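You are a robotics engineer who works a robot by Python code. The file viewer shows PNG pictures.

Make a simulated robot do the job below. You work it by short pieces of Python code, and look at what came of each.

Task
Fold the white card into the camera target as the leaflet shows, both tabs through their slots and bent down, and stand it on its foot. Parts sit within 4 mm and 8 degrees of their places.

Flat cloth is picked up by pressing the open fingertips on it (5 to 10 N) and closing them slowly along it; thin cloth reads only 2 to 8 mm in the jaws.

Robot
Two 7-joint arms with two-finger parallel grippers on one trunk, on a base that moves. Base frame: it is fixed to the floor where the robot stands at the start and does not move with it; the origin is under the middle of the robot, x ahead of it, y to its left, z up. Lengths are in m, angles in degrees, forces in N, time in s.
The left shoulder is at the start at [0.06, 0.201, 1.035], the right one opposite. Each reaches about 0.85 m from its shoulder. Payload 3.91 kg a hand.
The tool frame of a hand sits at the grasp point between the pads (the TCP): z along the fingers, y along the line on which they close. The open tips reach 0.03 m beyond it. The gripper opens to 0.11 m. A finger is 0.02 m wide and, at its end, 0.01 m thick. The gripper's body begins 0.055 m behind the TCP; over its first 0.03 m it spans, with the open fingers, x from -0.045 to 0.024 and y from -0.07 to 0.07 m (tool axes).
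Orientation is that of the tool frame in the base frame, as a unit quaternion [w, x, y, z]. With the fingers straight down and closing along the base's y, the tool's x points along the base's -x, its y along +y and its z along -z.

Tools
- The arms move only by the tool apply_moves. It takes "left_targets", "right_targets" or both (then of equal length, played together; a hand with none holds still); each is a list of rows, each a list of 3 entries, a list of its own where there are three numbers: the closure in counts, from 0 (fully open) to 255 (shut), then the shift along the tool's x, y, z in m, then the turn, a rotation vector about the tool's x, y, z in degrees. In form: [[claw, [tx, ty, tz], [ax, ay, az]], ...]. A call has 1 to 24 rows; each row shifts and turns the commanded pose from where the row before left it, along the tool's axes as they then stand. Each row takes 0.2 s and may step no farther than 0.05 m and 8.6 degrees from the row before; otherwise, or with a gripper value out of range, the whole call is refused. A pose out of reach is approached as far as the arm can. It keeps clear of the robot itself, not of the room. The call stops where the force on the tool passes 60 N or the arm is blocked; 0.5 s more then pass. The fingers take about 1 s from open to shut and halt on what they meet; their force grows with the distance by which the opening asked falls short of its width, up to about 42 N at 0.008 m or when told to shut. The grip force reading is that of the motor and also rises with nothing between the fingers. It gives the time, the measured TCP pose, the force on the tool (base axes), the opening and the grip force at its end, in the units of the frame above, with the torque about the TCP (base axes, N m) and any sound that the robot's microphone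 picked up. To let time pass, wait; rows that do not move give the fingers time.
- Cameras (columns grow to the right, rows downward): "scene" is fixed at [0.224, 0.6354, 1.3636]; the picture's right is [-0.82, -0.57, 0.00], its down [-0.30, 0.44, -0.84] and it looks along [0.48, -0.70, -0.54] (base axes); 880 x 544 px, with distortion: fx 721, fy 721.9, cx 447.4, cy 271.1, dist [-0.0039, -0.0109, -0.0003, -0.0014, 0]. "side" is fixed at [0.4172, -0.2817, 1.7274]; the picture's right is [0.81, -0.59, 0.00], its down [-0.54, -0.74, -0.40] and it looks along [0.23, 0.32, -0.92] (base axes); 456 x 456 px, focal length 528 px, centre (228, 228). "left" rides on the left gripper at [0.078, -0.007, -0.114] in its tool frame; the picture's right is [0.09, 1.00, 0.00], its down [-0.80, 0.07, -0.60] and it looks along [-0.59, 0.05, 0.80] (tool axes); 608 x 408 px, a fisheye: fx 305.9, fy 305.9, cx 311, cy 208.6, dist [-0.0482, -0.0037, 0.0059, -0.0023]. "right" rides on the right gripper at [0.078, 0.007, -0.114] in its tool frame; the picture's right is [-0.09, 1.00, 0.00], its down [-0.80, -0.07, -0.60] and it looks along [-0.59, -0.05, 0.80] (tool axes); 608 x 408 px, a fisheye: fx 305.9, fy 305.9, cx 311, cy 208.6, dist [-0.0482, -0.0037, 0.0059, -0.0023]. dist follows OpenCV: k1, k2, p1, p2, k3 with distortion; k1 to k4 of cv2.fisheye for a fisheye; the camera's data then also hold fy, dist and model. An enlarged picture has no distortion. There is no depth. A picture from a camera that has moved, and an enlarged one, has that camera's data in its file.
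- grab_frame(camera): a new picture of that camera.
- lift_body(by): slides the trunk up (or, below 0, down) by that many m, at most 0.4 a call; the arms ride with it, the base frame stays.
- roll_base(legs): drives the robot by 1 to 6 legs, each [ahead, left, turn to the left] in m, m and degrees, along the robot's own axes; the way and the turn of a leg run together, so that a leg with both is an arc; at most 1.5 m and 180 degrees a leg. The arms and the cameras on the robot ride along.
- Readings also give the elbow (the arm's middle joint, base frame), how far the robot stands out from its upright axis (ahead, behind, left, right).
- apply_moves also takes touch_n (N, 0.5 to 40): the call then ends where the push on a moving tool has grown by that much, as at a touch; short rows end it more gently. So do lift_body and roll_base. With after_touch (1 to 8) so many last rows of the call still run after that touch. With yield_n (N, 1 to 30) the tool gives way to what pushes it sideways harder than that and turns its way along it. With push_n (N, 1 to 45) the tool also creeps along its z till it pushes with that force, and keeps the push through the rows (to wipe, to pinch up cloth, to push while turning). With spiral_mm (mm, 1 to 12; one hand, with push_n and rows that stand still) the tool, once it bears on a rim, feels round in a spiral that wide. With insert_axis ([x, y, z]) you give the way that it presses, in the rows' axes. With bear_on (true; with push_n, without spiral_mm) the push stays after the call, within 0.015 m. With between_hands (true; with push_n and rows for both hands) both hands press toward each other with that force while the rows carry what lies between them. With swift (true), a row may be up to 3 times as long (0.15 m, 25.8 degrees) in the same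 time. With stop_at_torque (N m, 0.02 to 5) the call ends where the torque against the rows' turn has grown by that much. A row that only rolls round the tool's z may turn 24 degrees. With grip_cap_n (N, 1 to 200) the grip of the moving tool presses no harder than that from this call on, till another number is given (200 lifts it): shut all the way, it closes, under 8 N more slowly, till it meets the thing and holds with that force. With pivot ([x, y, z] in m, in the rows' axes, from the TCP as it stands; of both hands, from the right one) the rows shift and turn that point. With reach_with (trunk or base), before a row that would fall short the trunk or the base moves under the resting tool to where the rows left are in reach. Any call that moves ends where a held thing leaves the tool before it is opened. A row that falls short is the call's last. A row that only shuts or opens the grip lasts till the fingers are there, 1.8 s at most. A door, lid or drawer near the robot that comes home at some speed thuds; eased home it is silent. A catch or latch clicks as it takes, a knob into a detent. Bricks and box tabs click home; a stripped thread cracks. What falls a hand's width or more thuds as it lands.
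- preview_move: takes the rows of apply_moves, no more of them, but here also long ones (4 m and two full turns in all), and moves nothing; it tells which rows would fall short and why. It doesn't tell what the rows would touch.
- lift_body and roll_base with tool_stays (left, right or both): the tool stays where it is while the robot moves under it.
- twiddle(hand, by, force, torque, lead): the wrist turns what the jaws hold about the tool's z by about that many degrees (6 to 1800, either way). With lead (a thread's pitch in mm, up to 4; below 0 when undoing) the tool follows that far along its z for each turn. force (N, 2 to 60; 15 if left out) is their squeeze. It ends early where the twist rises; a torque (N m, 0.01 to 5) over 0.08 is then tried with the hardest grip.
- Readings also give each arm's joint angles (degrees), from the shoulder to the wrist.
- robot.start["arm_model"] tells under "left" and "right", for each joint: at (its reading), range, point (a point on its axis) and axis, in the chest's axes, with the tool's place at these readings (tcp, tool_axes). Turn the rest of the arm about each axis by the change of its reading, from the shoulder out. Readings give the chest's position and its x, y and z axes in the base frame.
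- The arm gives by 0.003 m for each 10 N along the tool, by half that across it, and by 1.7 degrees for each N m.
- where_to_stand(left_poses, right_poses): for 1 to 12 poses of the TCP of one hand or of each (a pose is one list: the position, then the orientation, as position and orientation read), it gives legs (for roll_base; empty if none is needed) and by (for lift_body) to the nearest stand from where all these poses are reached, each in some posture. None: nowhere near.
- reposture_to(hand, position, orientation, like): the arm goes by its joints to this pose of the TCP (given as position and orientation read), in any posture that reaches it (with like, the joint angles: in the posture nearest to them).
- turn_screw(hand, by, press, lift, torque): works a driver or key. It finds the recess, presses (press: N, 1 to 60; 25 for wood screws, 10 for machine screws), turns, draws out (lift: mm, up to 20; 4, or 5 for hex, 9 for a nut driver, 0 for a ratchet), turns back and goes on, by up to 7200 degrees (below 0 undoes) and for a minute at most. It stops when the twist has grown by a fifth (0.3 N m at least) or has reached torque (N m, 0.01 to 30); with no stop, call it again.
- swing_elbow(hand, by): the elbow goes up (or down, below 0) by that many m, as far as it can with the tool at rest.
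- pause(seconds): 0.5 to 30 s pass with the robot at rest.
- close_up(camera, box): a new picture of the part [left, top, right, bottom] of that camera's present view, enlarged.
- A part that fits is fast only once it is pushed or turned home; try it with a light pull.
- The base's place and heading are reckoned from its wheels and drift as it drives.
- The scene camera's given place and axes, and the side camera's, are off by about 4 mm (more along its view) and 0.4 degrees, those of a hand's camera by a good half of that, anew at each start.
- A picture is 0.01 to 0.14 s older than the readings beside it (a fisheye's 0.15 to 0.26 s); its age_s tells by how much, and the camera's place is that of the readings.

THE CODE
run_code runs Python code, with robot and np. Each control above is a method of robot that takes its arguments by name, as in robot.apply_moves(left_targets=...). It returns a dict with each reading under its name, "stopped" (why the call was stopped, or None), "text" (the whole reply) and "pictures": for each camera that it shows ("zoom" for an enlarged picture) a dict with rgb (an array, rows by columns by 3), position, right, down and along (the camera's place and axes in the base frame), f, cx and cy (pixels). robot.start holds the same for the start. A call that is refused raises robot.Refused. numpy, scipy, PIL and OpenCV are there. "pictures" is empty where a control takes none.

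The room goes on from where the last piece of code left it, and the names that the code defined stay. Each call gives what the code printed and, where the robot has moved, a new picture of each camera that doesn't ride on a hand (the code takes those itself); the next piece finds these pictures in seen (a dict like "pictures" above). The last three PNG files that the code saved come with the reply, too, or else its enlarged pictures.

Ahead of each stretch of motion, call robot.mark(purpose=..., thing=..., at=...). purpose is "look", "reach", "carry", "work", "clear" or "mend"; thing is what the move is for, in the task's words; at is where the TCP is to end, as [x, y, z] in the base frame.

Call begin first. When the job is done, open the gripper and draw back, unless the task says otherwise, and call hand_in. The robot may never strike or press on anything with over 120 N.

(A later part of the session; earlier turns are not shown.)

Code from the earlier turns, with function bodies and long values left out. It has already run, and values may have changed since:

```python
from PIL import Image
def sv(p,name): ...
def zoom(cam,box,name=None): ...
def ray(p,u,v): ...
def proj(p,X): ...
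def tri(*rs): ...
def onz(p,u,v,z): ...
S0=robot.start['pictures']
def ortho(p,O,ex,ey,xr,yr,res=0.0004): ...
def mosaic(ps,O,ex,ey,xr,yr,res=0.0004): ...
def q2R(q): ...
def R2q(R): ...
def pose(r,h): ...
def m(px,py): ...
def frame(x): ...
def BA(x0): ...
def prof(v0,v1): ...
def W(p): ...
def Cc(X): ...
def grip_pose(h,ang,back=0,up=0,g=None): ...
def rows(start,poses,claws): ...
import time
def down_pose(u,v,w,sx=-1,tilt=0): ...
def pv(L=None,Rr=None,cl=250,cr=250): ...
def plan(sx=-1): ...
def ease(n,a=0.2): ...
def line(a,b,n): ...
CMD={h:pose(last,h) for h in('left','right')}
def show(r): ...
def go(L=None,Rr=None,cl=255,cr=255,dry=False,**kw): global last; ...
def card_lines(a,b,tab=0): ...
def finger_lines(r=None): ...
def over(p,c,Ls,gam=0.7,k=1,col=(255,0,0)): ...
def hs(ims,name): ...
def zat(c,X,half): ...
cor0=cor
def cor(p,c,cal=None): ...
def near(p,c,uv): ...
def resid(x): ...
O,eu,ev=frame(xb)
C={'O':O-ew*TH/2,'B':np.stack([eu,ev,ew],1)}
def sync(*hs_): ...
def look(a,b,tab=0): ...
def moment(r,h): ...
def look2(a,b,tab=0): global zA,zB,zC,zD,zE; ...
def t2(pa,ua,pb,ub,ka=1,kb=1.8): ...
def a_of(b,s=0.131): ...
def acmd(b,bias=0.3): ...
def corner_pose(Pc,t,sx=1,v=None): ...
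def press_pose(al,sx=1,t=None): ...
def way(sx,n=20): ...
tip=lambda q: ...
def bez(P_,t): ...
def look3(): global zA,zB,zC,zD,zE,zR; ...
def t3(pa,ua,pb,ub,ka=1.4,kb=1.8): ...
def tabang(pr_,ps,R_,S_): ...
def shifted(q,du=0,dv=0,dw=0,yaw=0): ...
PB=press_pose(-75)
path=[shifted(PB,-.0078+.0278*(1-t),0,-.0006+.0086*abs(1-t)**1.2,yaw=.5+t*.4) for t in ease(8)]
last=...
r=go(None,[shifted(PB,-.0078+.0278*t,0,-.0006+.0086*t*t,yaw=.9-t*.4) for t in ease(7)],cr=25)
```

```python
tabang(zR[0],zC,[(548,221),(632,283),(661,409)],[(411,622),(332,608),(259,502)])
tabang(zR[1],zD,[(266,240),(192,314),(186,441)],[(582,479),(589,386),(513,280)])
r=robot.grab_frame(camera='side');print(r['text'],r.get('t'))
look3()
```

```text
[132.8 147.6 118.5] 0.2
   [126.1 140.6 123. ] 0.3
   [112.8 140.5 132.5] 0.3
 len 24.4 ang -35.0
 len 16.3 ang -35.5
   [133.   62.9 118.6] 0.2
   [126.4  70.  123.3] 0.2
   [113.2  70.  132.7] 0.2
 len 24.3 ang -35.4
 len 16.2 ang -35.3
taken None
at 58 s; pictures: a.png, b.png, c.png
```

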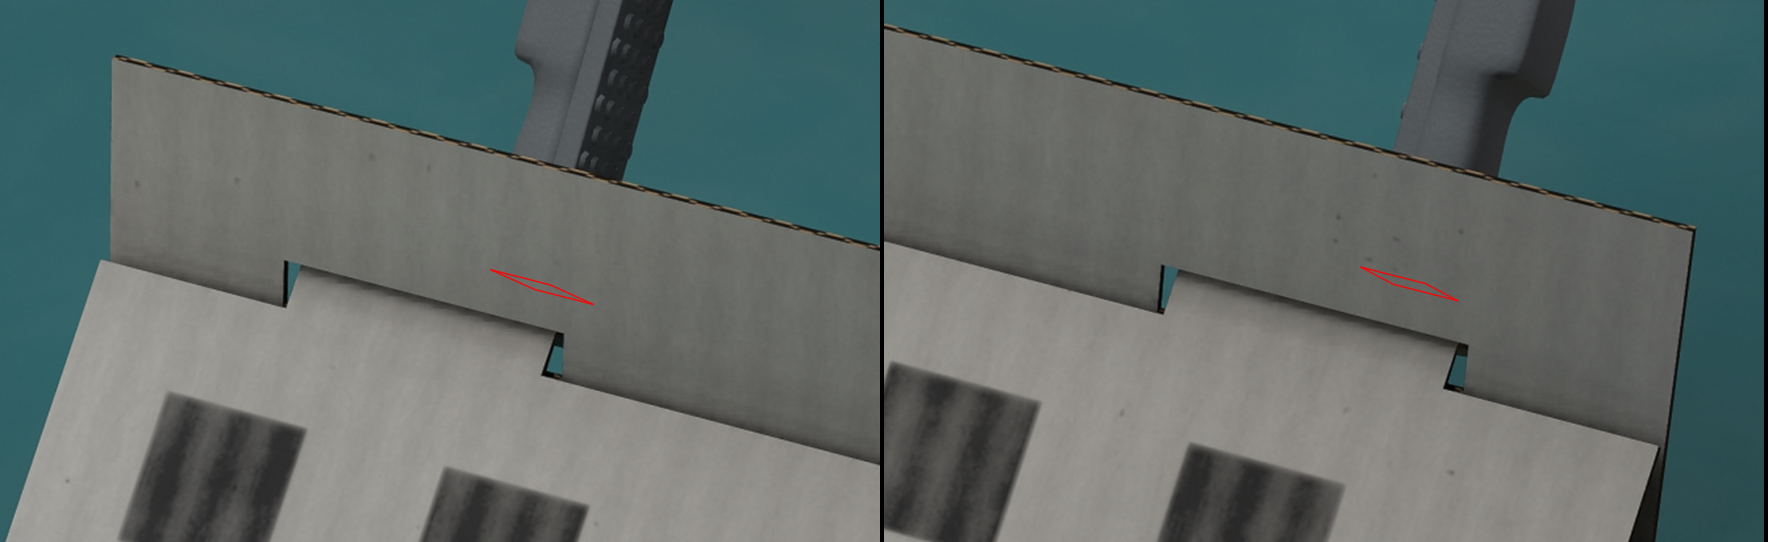

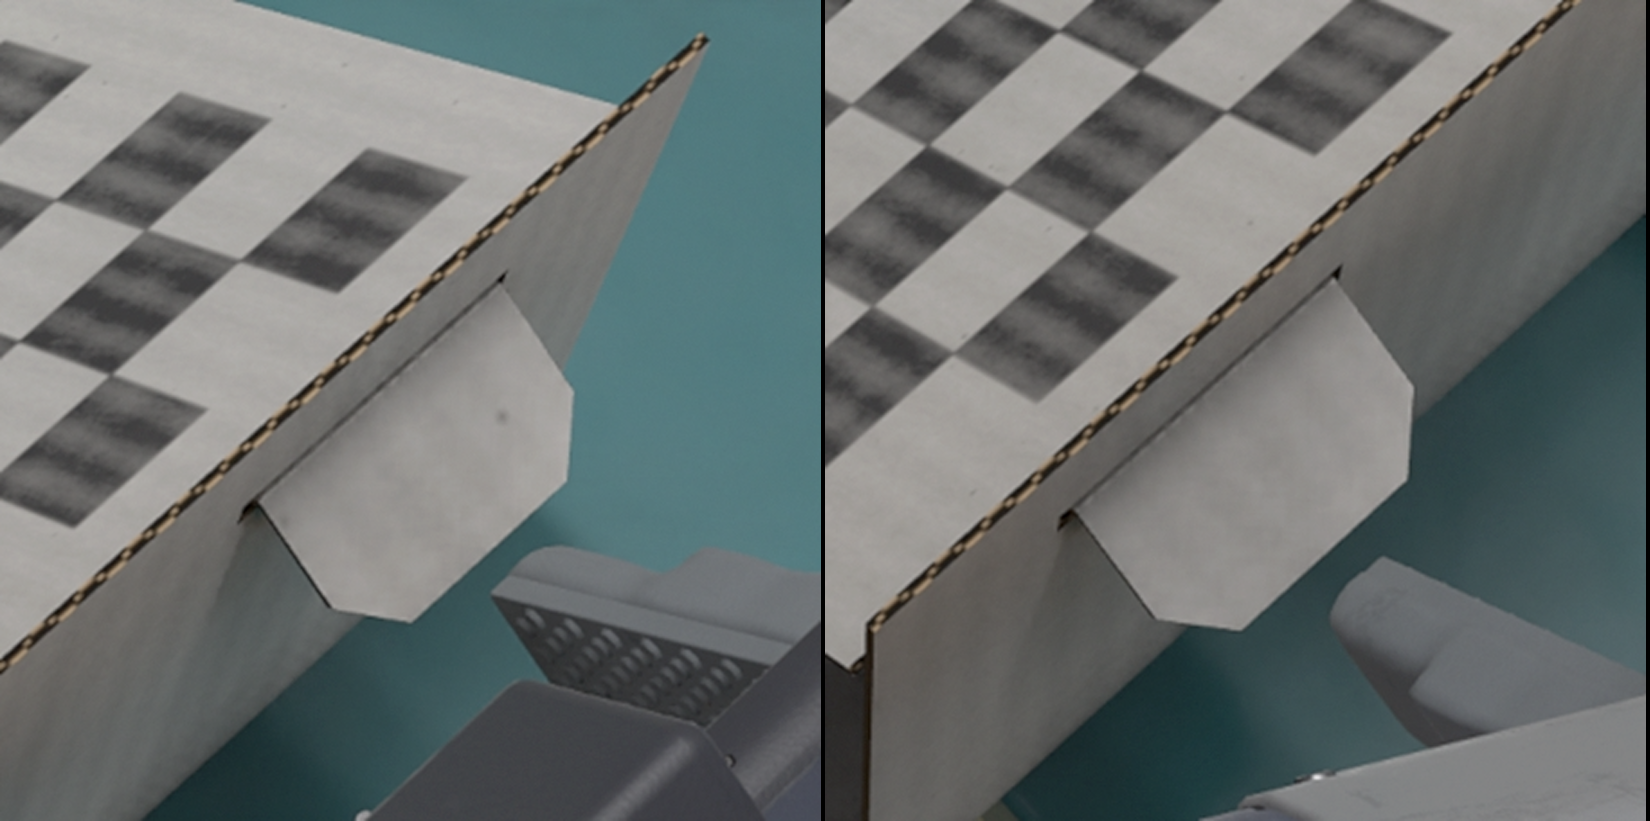

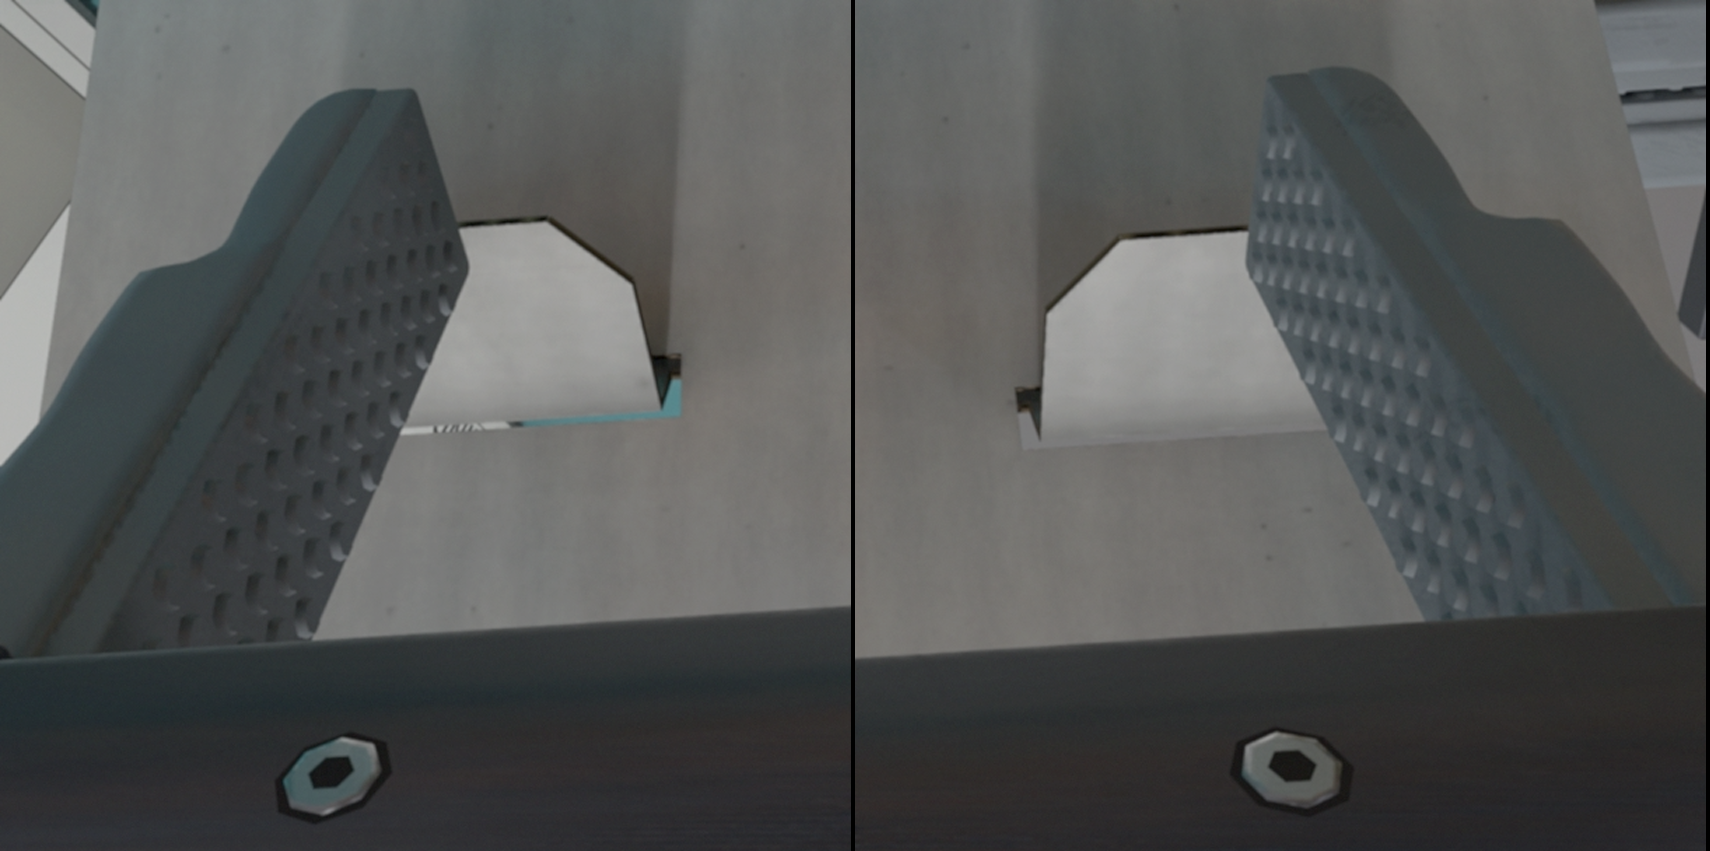

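```python
def press_hold(secs,depth=-.0086):
    global last
    path=[shifted(PB,depth+(.02-depth)*(1-t),0,-.0006+.0086*abs(1-t)**1.2,yaw=.5+t*.4) for t in ease(8)]
    robot.mark(purpose='work',thing='both tabs: hold them flat to set the creases',at=[float(t) for t in path[-1][0]])
    r=go(None,path,cr=25)
    for s in secs:
        r=robot.pause(seconds=s);last=r
        print(r['t'],[(np.round(C['B'].T@r[h+'_mean force'],2),np.round(C['B'].T@r[h+'_ft_torque'],3)) for h in('left','right')])
    robot.mark(purpose='clear',thing='both tabs',at=[float(t) for t in shifted(PB,.02,0,.008)[0]])
    r=go(None,[shifted(PB,depth+(.02-depth)*t,0,-.0006+.0086*t*t,yaw=.9-t*.4) for t in ease(7)],cr=25)
    print(r.get('heard'));look3()
t0=time.time();press_hold([30,30]);print(time.time()-t0)
```

```text
t 59.5 stopped None {}
left uvw [ 0.0474 -0.0119  0.0568] err mm [-0.626  -0.5129  0.0096] deg [0.09 0.27 0.46] F [-2.7  0.3  0.1] T [-0.05 -0.17  0.25] open 0.0005 27.4 
   j [-34.0, 89.1, 1.1, 97.5, 40.6, -98.1, -57.1] elbow [0.3409, 0.0233, 1.1053]
right uvw [0.135  0.1028 0.1362] err mm [ 0.5521 -1.4975 -0.7551] deg [ 0.22  0.04 -0.12] F [ 1.8 -1.  -0.6] T [ 0.01 -0.02  0.07] open 0.099 0.0 
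   j [-16.3, 71.4, -52.1, 50.0, 62.5, 85.2, -120.6] elbow [0.366, -0.1523, 1.1672]
89.5 [(array([-2.6 , -0.1 , -0.11]), array([-0.014, -0.129,  0.28 ])), (array([ 2.6 ,  0.13, -0.09]), array([-0.045, -0.045,  0.06 ]))]
119.5 [(array([-2.49, -0.04, -0.08]), array([-0.016, -0.149,  0.23 ])), (array([ 2.49,  0.03, -0.16]), array([ 0.016, -0.042,  0.06 ]))]
t 121.1 stopped None {}
left uvw [ 0.047  -0.0118  0.0585] err mm [-1.0131 -0.3708  1.7096] deg [ 0.26  0.34 -0.04] F [-0.3 -0.1 -0.3] T [ 0.08 -0.03  0.02] open 0.0005 27.9 
   j [-34.1, 89.1, 0.9, 97.6, 40.3, -98.1, -57.1] elbow [0.3421, 0.0248, 1.1072]
right uvw [0.1634 0.1037 0.1444] err mm [ 0.3077 -0.6142 -1.1551] deg [ 0.14 -0.04  0.31] F [0.5 0.2 0.1] T [-0.01 -0.04  0.01] open 0.099 0.1 
   j [-13.3, 70.4, -51.9, 47.8, 61.2, 87.6, -121.1] elbow [0.3712, -0.1736, 1.1686]
None
72.05088376998901
at 121 s; pictures: scene, side, a.png, b.png, c.png
```

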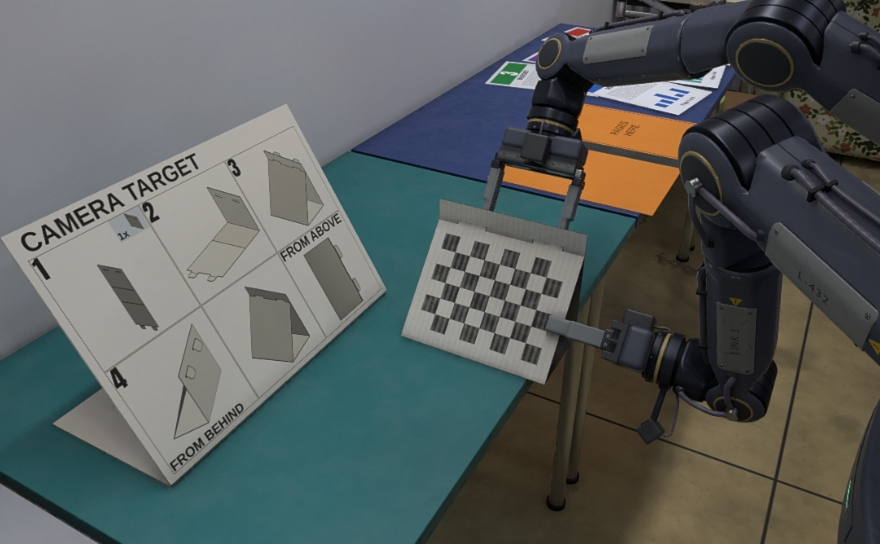

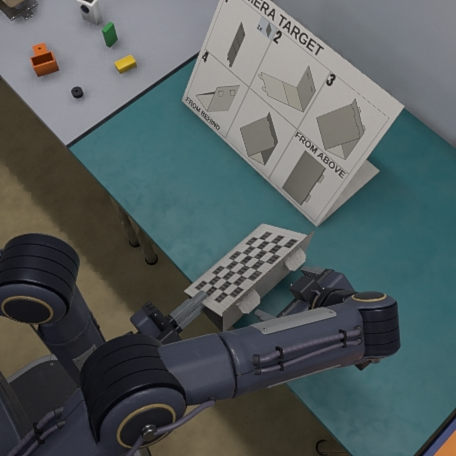

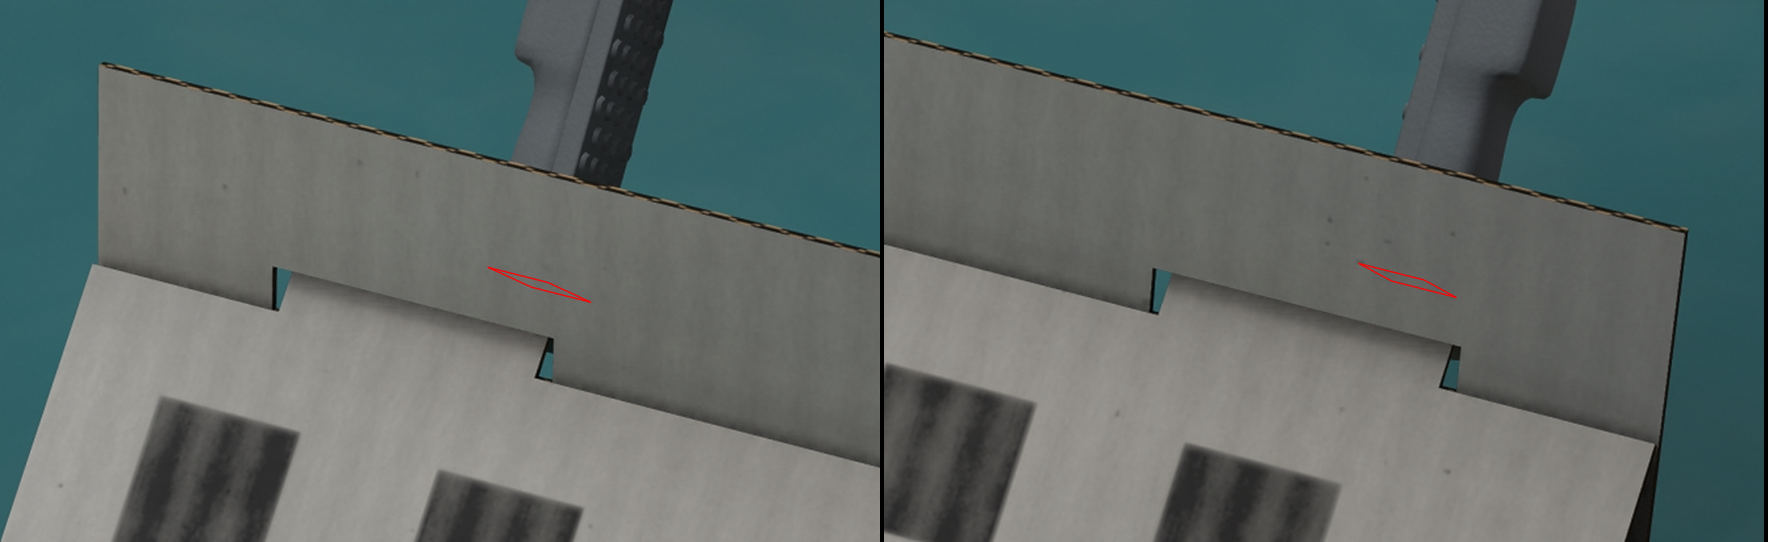

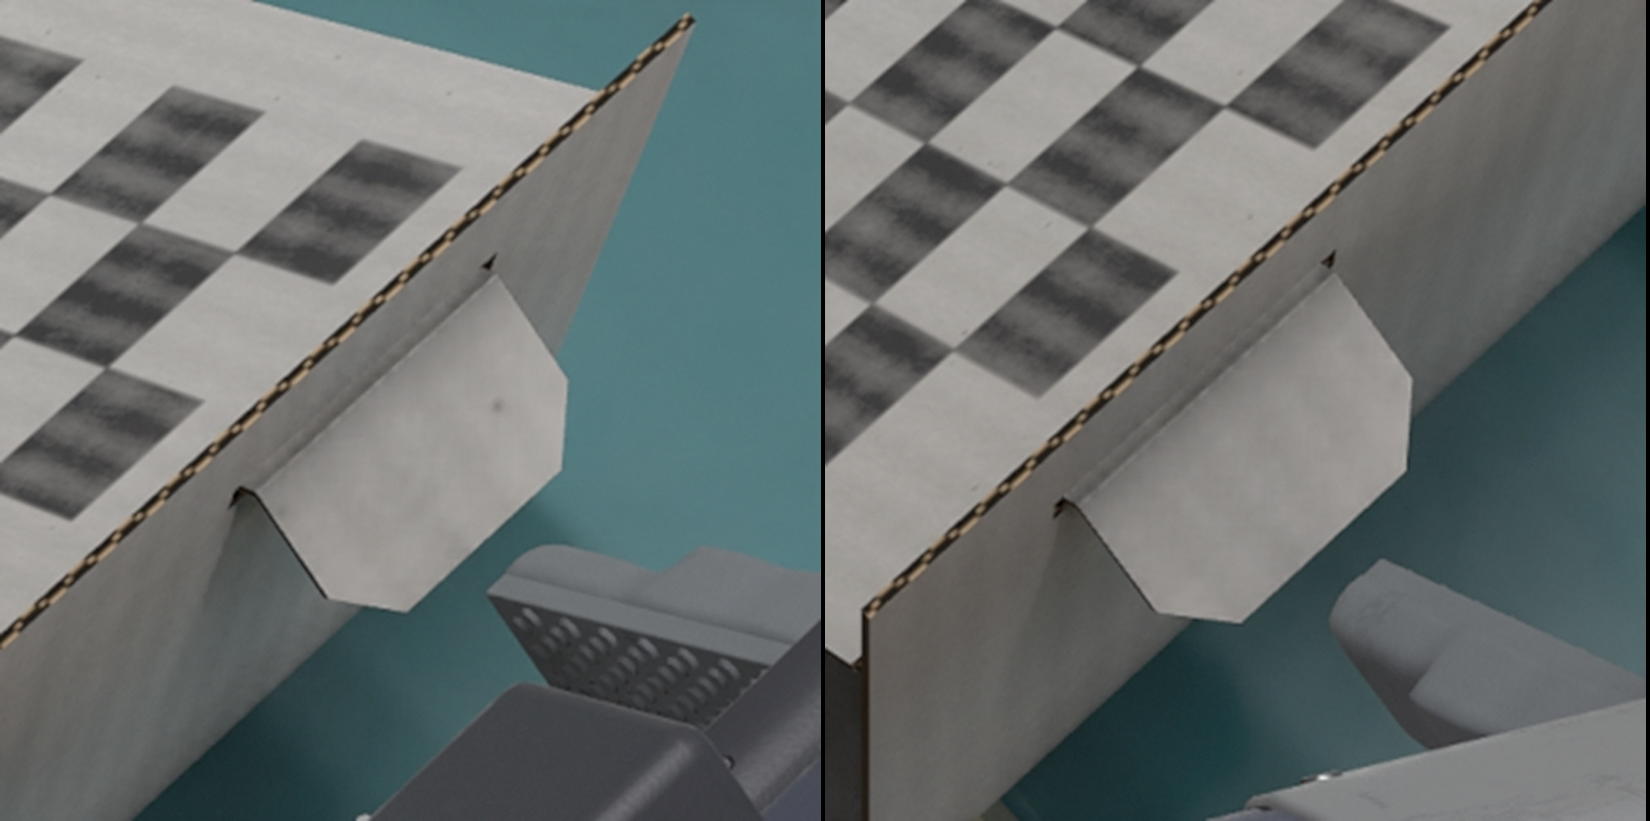

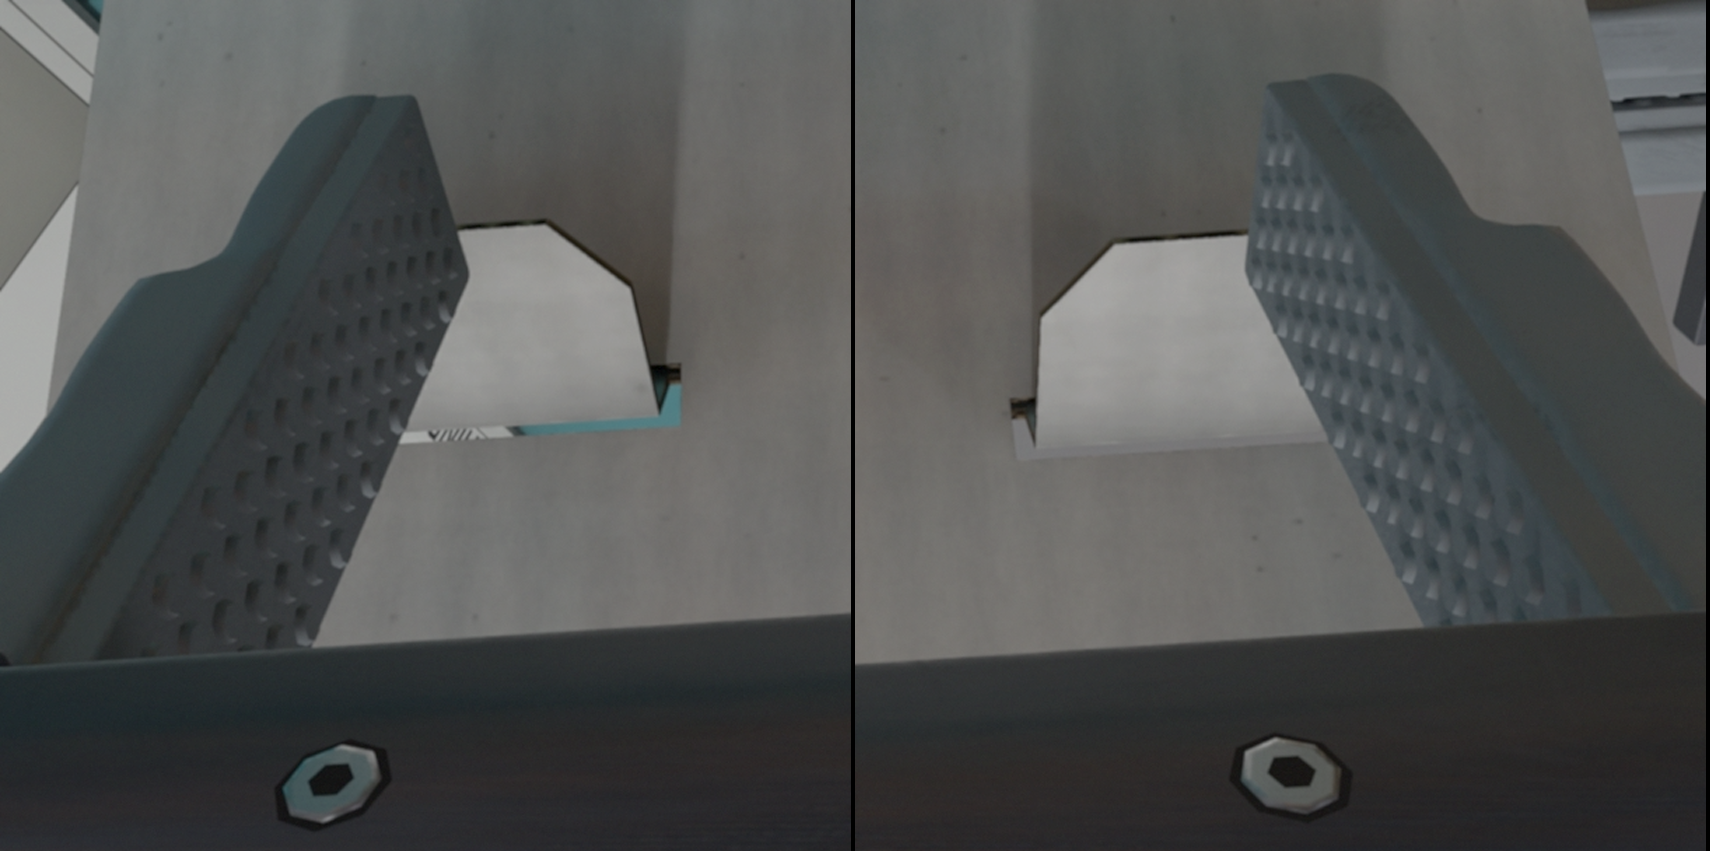

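```python
tabang(zR[0],zC,[(545,224),(629,287),(658,415)],[(406,611),(328,598),(256,492)])
tabang(zR[1],zD,[(261,243),(187,318),(182,447)],[(581,470),(588,378),(513,273)])
```

```text
[131.4 148.3 118.3] 0.3
   [124.9 141.1 123. ] 0.3
   [111.8 141.  132.8] 0.3
 len 24.4 ang -36.6
 len 16.4 ang -36.7
   [132.2  63.5 118.7] 0.3
   [125.7  70.5 123.5] 0.2
   [112.7  70.4 133.2] 0.2
 len 24.3 ang -36.7
 len 16.2 ang -36.8
at 121 s; pictures: none, as the robot has not moved
```

```python
q=cor0(S0['side'],'side');print('leaflet',Cc(onz(q,317,226,.75)),Cc(onz(q,182,100,.75)))
n=10;ts=ease(n)
L0=CMD['left'];R0=CMD['right']
Lp=[shifted(L0,0,.036*t,.0012*np.sin(np.pi*t)-.0005*t) for t in ts]
Rp=[shifted(R0,.10*t,-.06*t,.06*t) for t in ts]
robot.mark(purpose='carry',thing='camera target: stand it on its foot, wholly on the table',at=[float(t) for t in Lp[-1][0]])
r=go(Lp,Rp,255,np.linspace(22,0,n))
z=zoom('scene',[350,160,620,400],'a.png')
z=zoom('left',[130,0,360,240]);Image.fromarray(z['rgb']).point(lambda v:int(255*(v/255)**0.5)).resize((1000,1000),Image.BICUBIC).save('b.png')
pv([shifted(CMD['left'],0,-d,0) for d in(.02,.04,.06,.07,.08)],None,190)
```

```text
leaflet [ 0.0751  0.2884 -0.0012] [-0.3476  0.2884 -0.0012]
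t 124.3 stopped None {}
left uvw [0.0476 0.0235 0.0569] err mm [-0.4543 -1.1297  0.6096] deg [ 0.26  0.34 -0.04] F [ 0.3 -0.1  0.3] T [ 0.11 -0.   -0.01] open 0.0005 27.6 
   j [-32.2, 88.5, -1.5, 93.0, 37.9, -92.7, -58.7] elbow [0.3468, 0.0361, 1.1067]
right uvw [0.2635 0.0437 0.2036] err mm [ 0.4823 -0.6314 -1.9551] deg [ 0.06  0.28 -0.  ] F [ 0.1  0.3 -0.7] T [ 0.02  0.04 -0.02] open 0.109 0.1 
   j [-10.0, 59.1, -57.2, 56.4, 56.8, 95.6, -130.8] elbow [0.3466, -0.2133, 1.2139]
every row is in reach
at 124 s; pictures: scene, side, a.png, b.png
```

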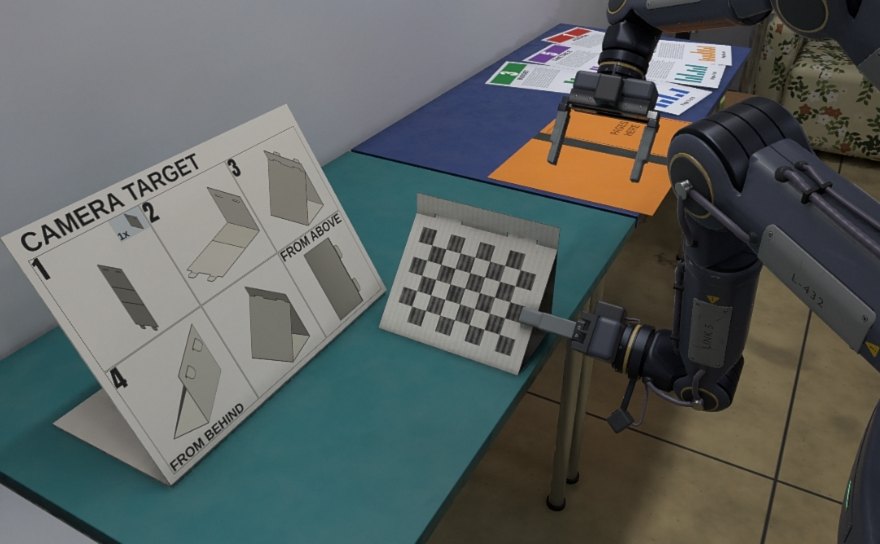

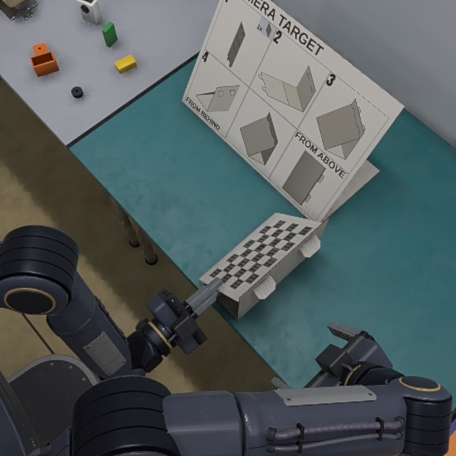

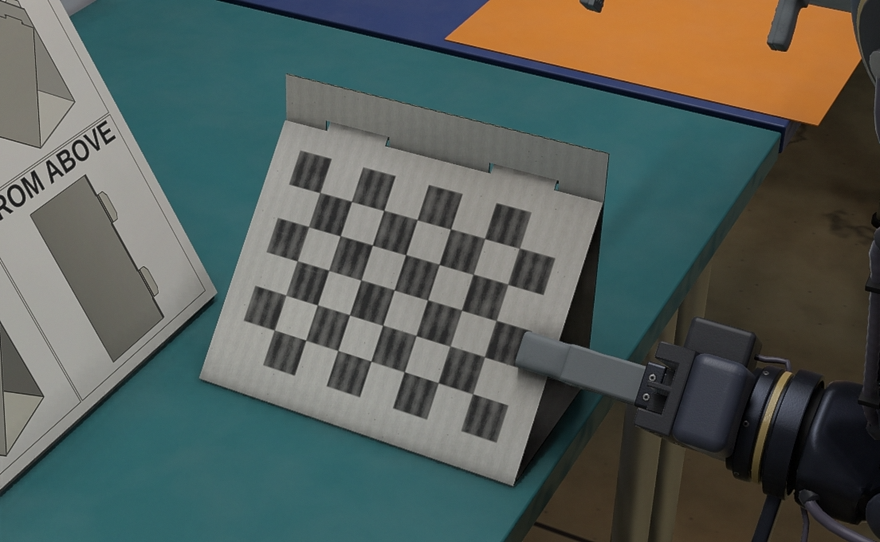

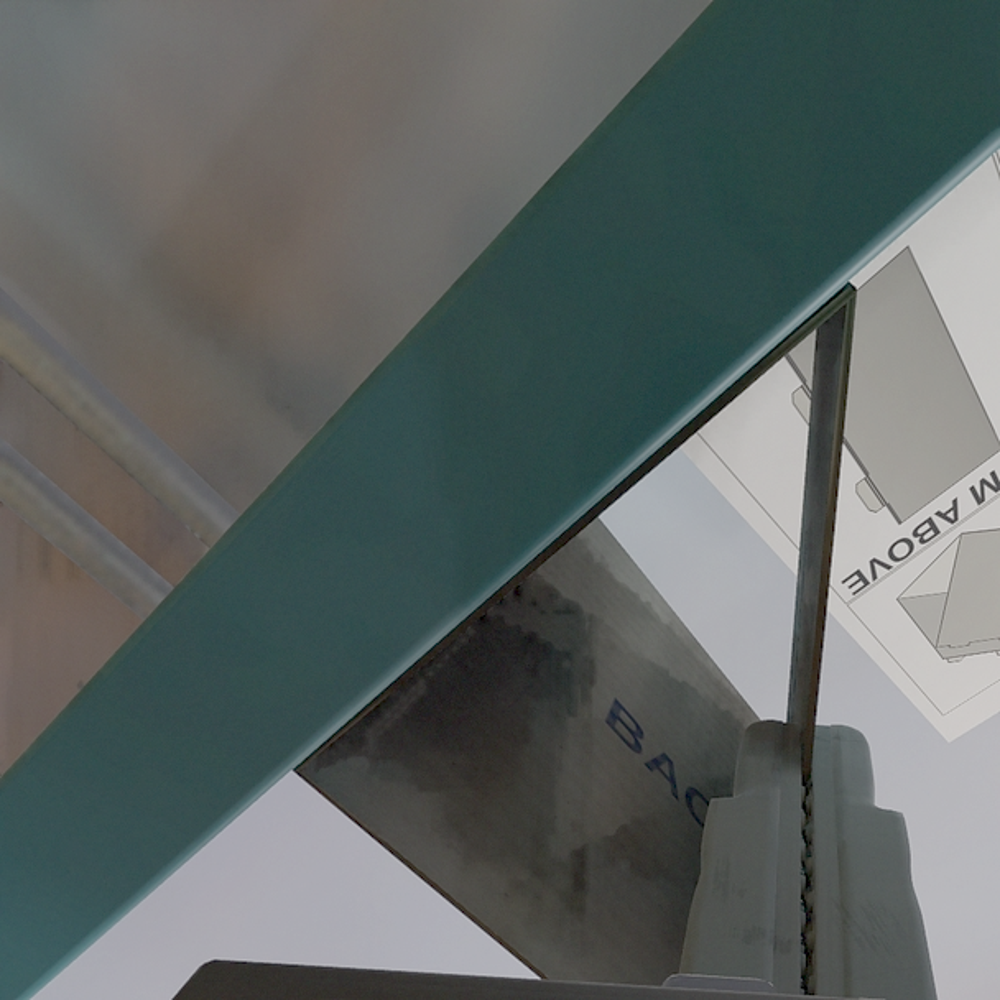

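```python
L0=CMD['left']
robot.mark(purpose='clear',thing='camera target',at=[float(t) for t in shifted(L0,0,-.08,0)[0]])
ts=ease(10)
r=go([L0]+[shifted(L0,0,-.08*t,0) for t in ts],None,[190,190,190,190,190,150,100,50,0,0,0])
print(r.get('heard'))
X=lambda v:W([.118,v+.036,.135])
zA=zat('scene',X(.16),28);zB=zat('scene',X(.05),28)
hs([zA['rgb'],zB['rgb']],'a.png')
zC=zat('side',X(.16),28);zD=zat('side',X(.05),28)
hs([over(zC,'side',[],k=1.8,gam=.8),over(zD,'side',[],k=1.8,gam=.8)],'b.png')
Ls=[[p+.0355*ev-.0007*eu for p in l] for l in card_lines(130,90,86.5)]
hs([over(zoom('scene',[350,170,600,390]),'scene',Ls,k=1.3),over(zoom('side',[190,195,335,335]),'side',Ls,k=1.55)],'c.png')
```

```text
t 127.4 stopped None {}
left uvw [ 0.0487 -0.0556  0.0559] err mm [ 0.7254 -0.2057 -0.3904] deg [ 0.09  0.24 -0.24] F [-0.5 -0.3 -1. ] T [0.   0.01 0.02] open 0.11 0.0 
   j [-39.2, 90.1, 1.7, 102.5, 45.9, -102.2, -52.9] elbow [0.3229, 0.0002, 1.1062]
right uvw [0.264  0.0435 0.2036] err mm [ 0.9688 -0.7841 -1.9551] deg [ 0.21  0.27 -0.05] F [-0.1  0.   0.4] T [-0.02  0.01 -0.01] open 0.109 0.0 
   j [-9.9, 59.0, -57.2, 56.2, 56.7, 95.8, -130.6] elbow [0.3435, -0.2127, 1.2126]
None
at 127 s; pictures: scene, side, a.png, b.png, c.png
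```

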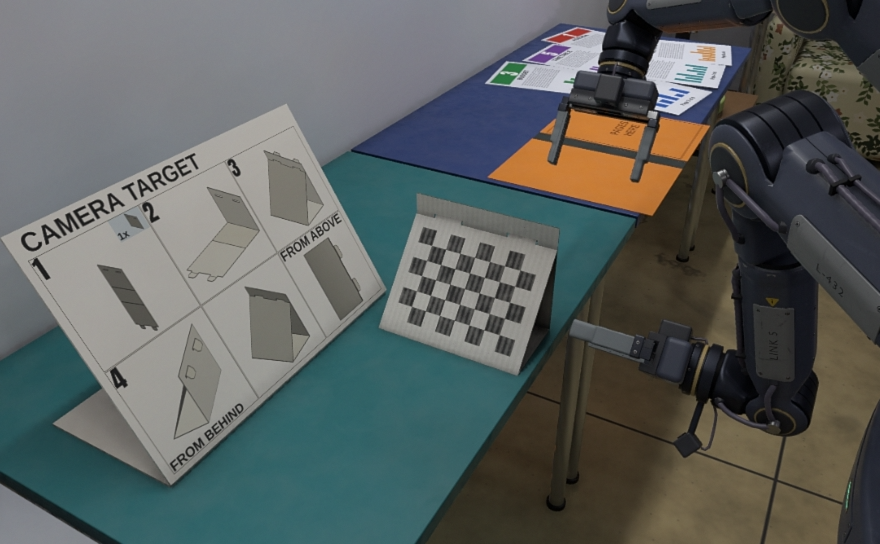

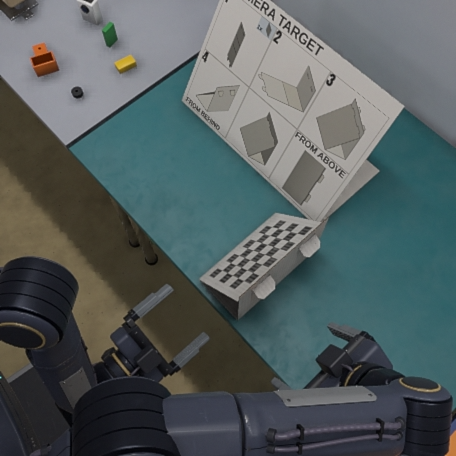

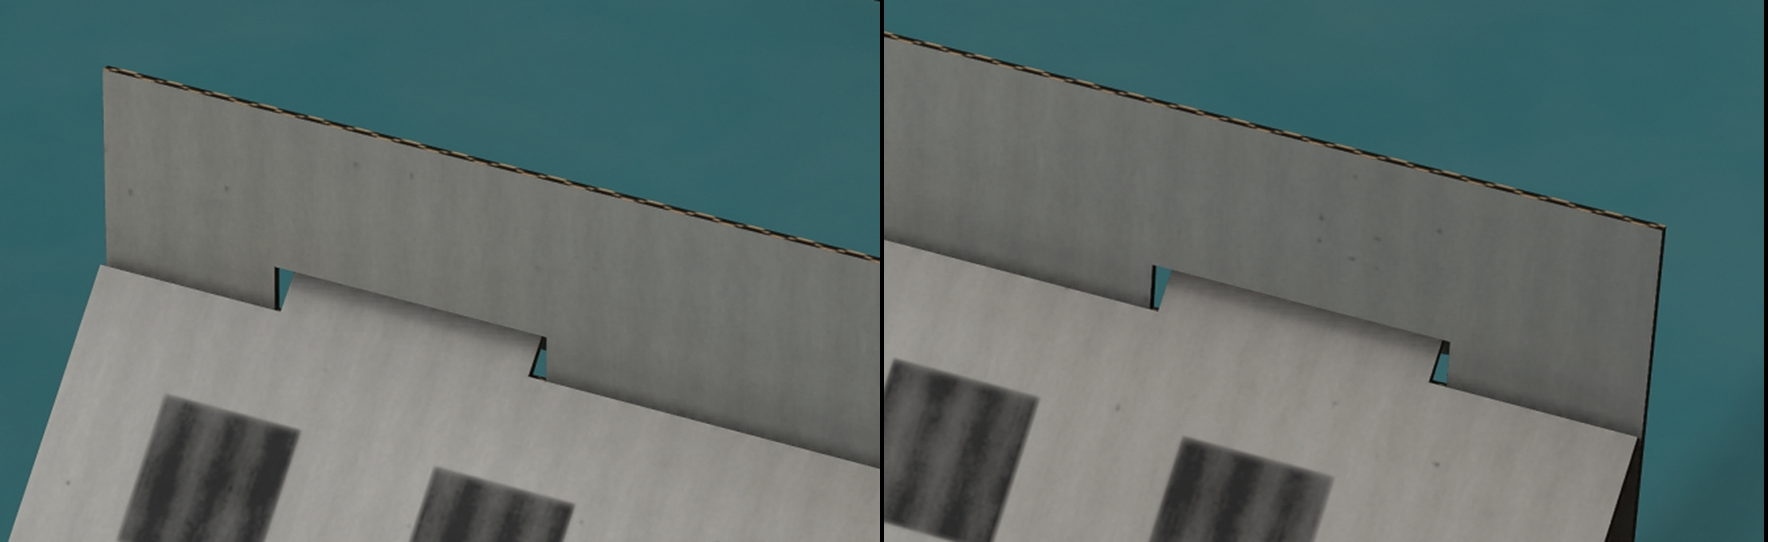

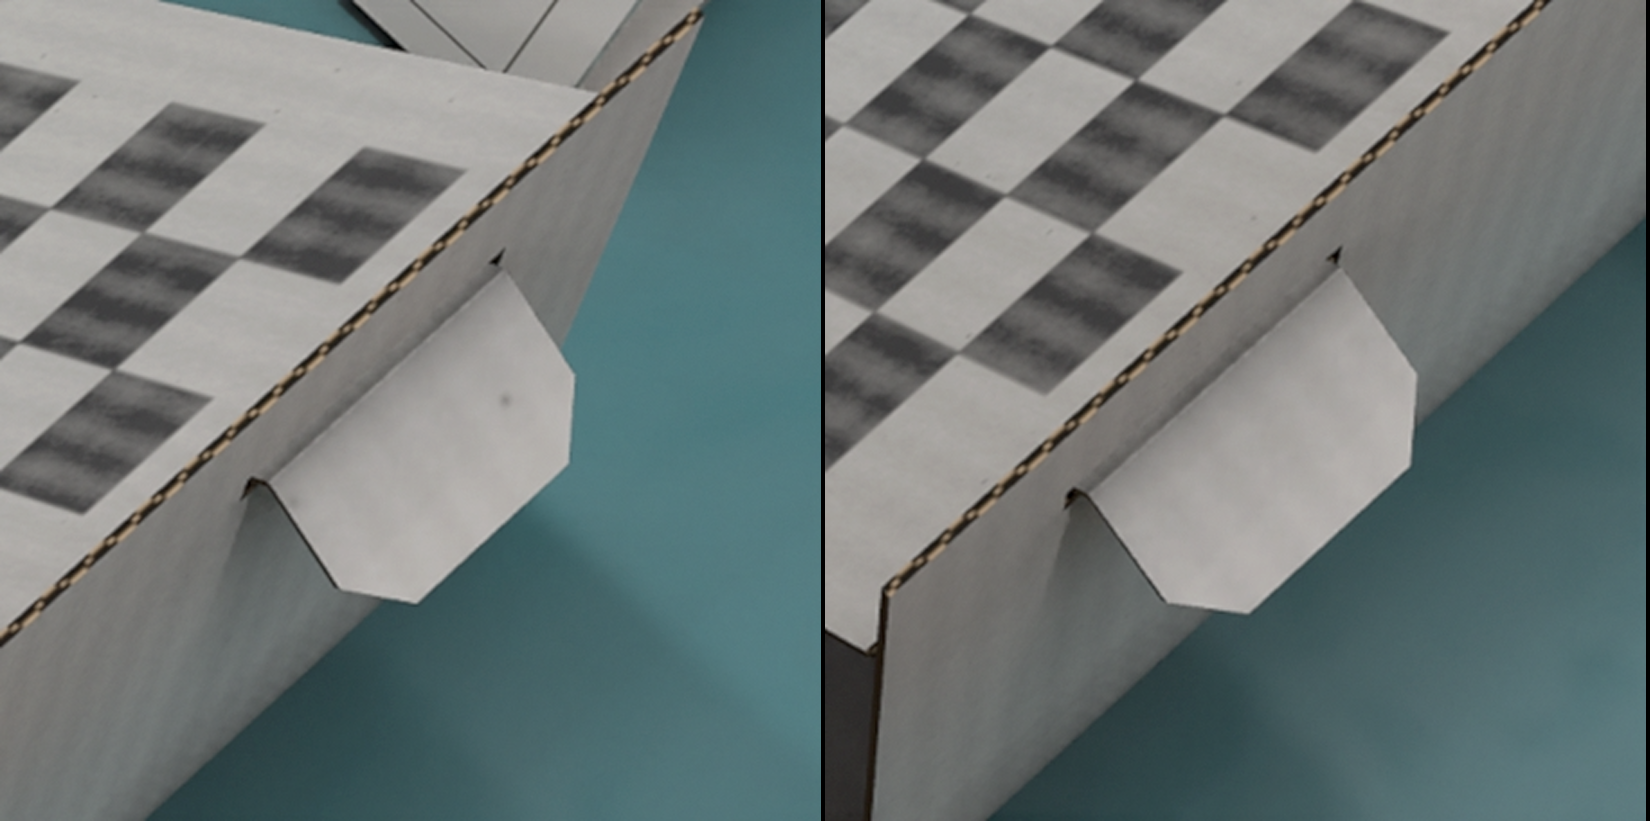

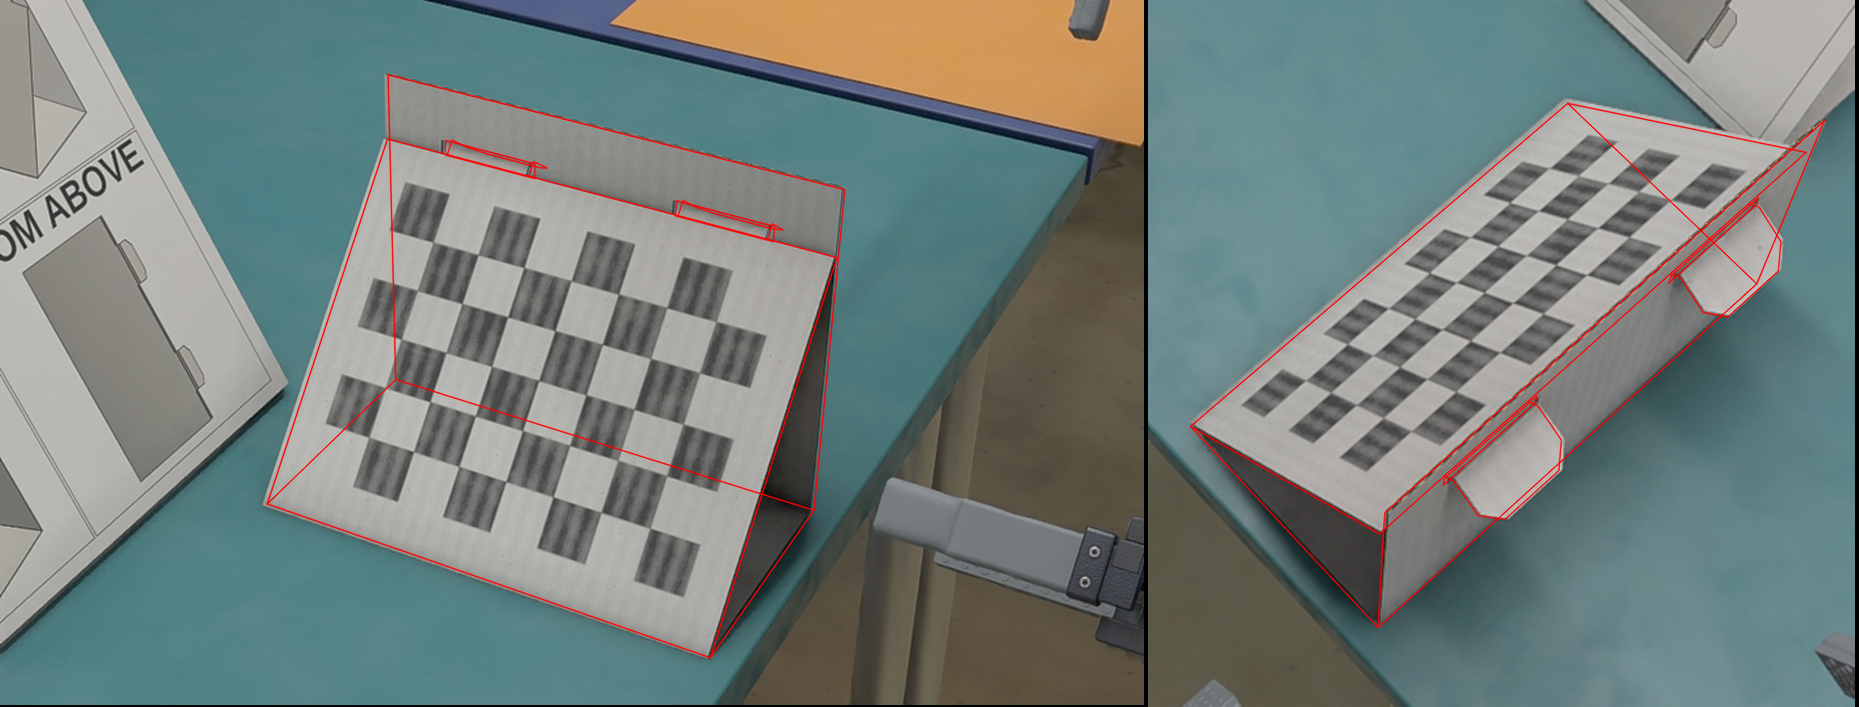

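```python
old=[zC,zD]
last=robot.pause(seconds=5);print(last.get('heard'))
zC=zat('side',X(.16),28);zD=zat('side',X(.05),28)
hs([over(zC,'side',[],k=1.8,gam=.8),over(zD,'side',[],k=1.8,gam=.8)],'b.png')
print([np.abs(a['rgb'].astype(float)-b['rgb']).mean() for a,b in zip(old,[zC,zD])])
```

```text
None
[np.float64(0.8277242356622551), np.float64(0.8284231686672823)]
at 132 s; pictures: scene, side, b.png
```

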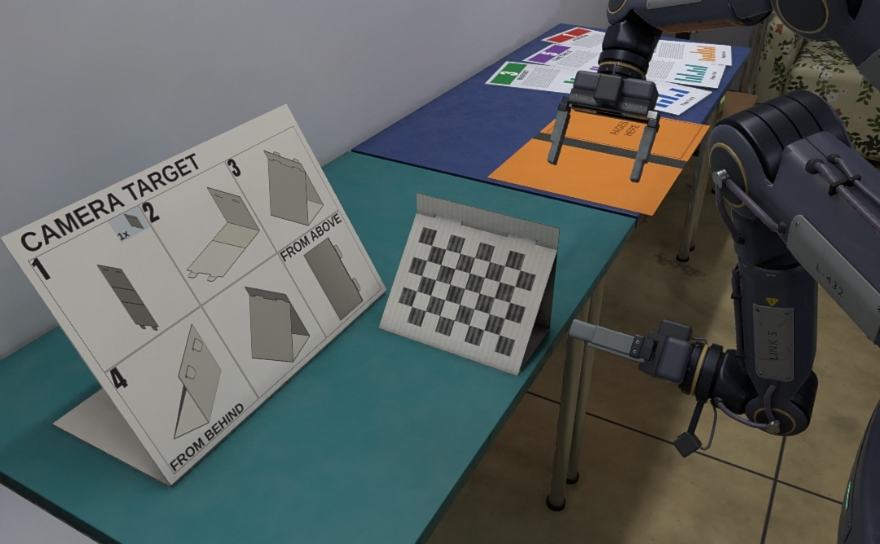

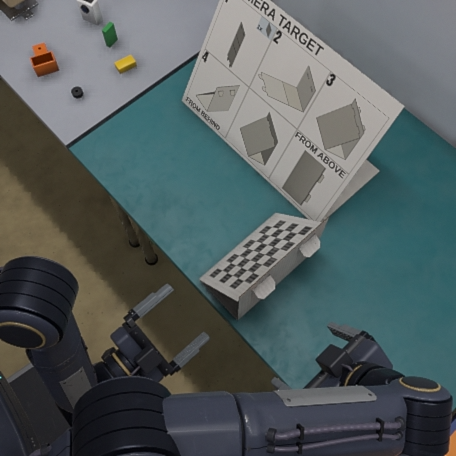

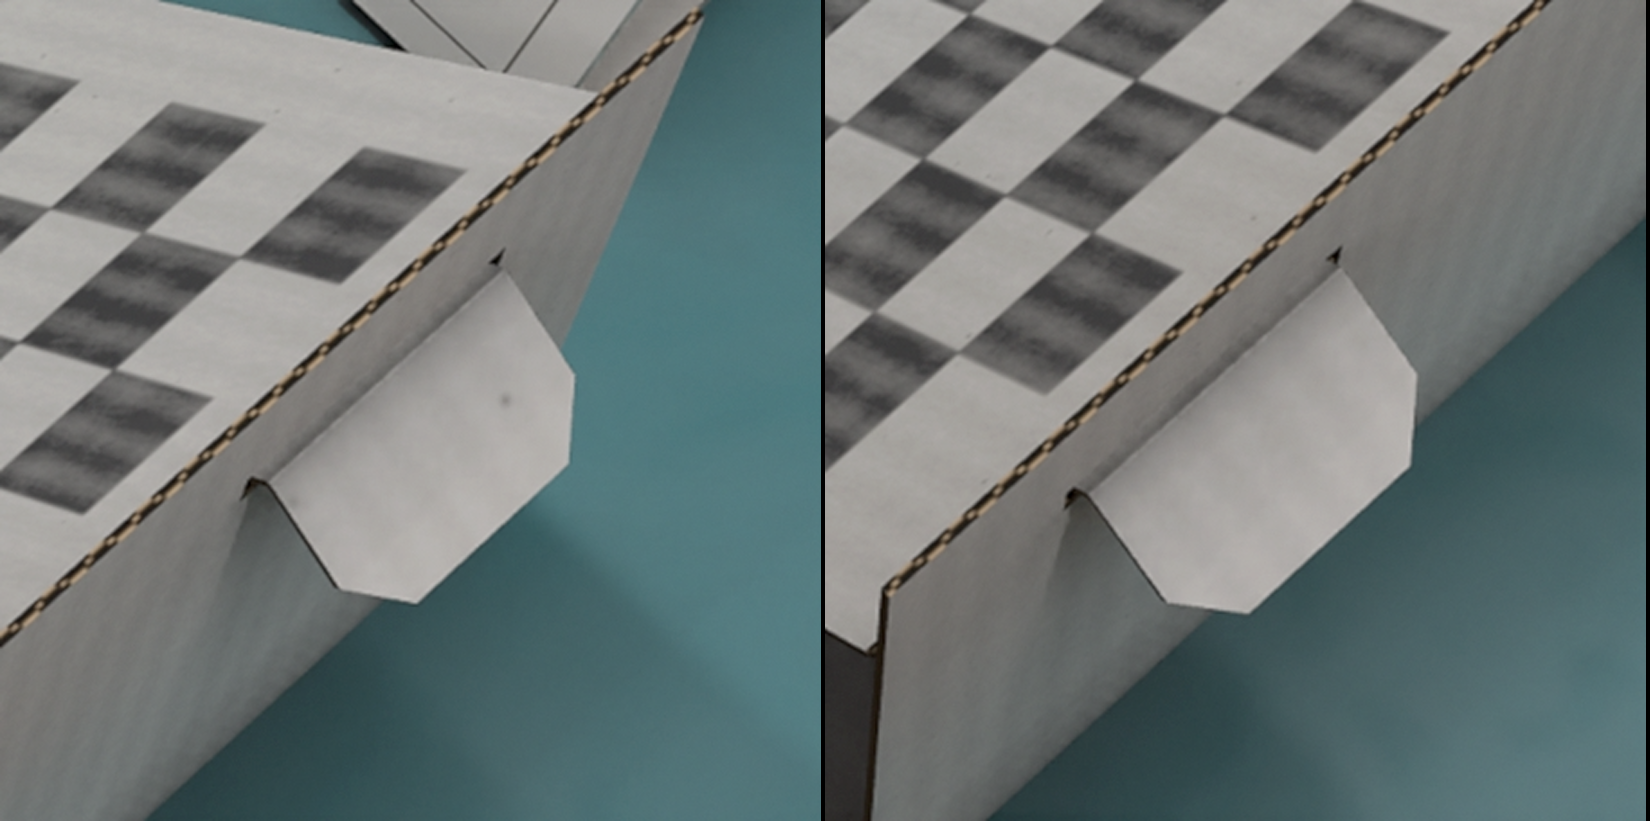

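Request:
hand_in()

```text
Handed in.
```

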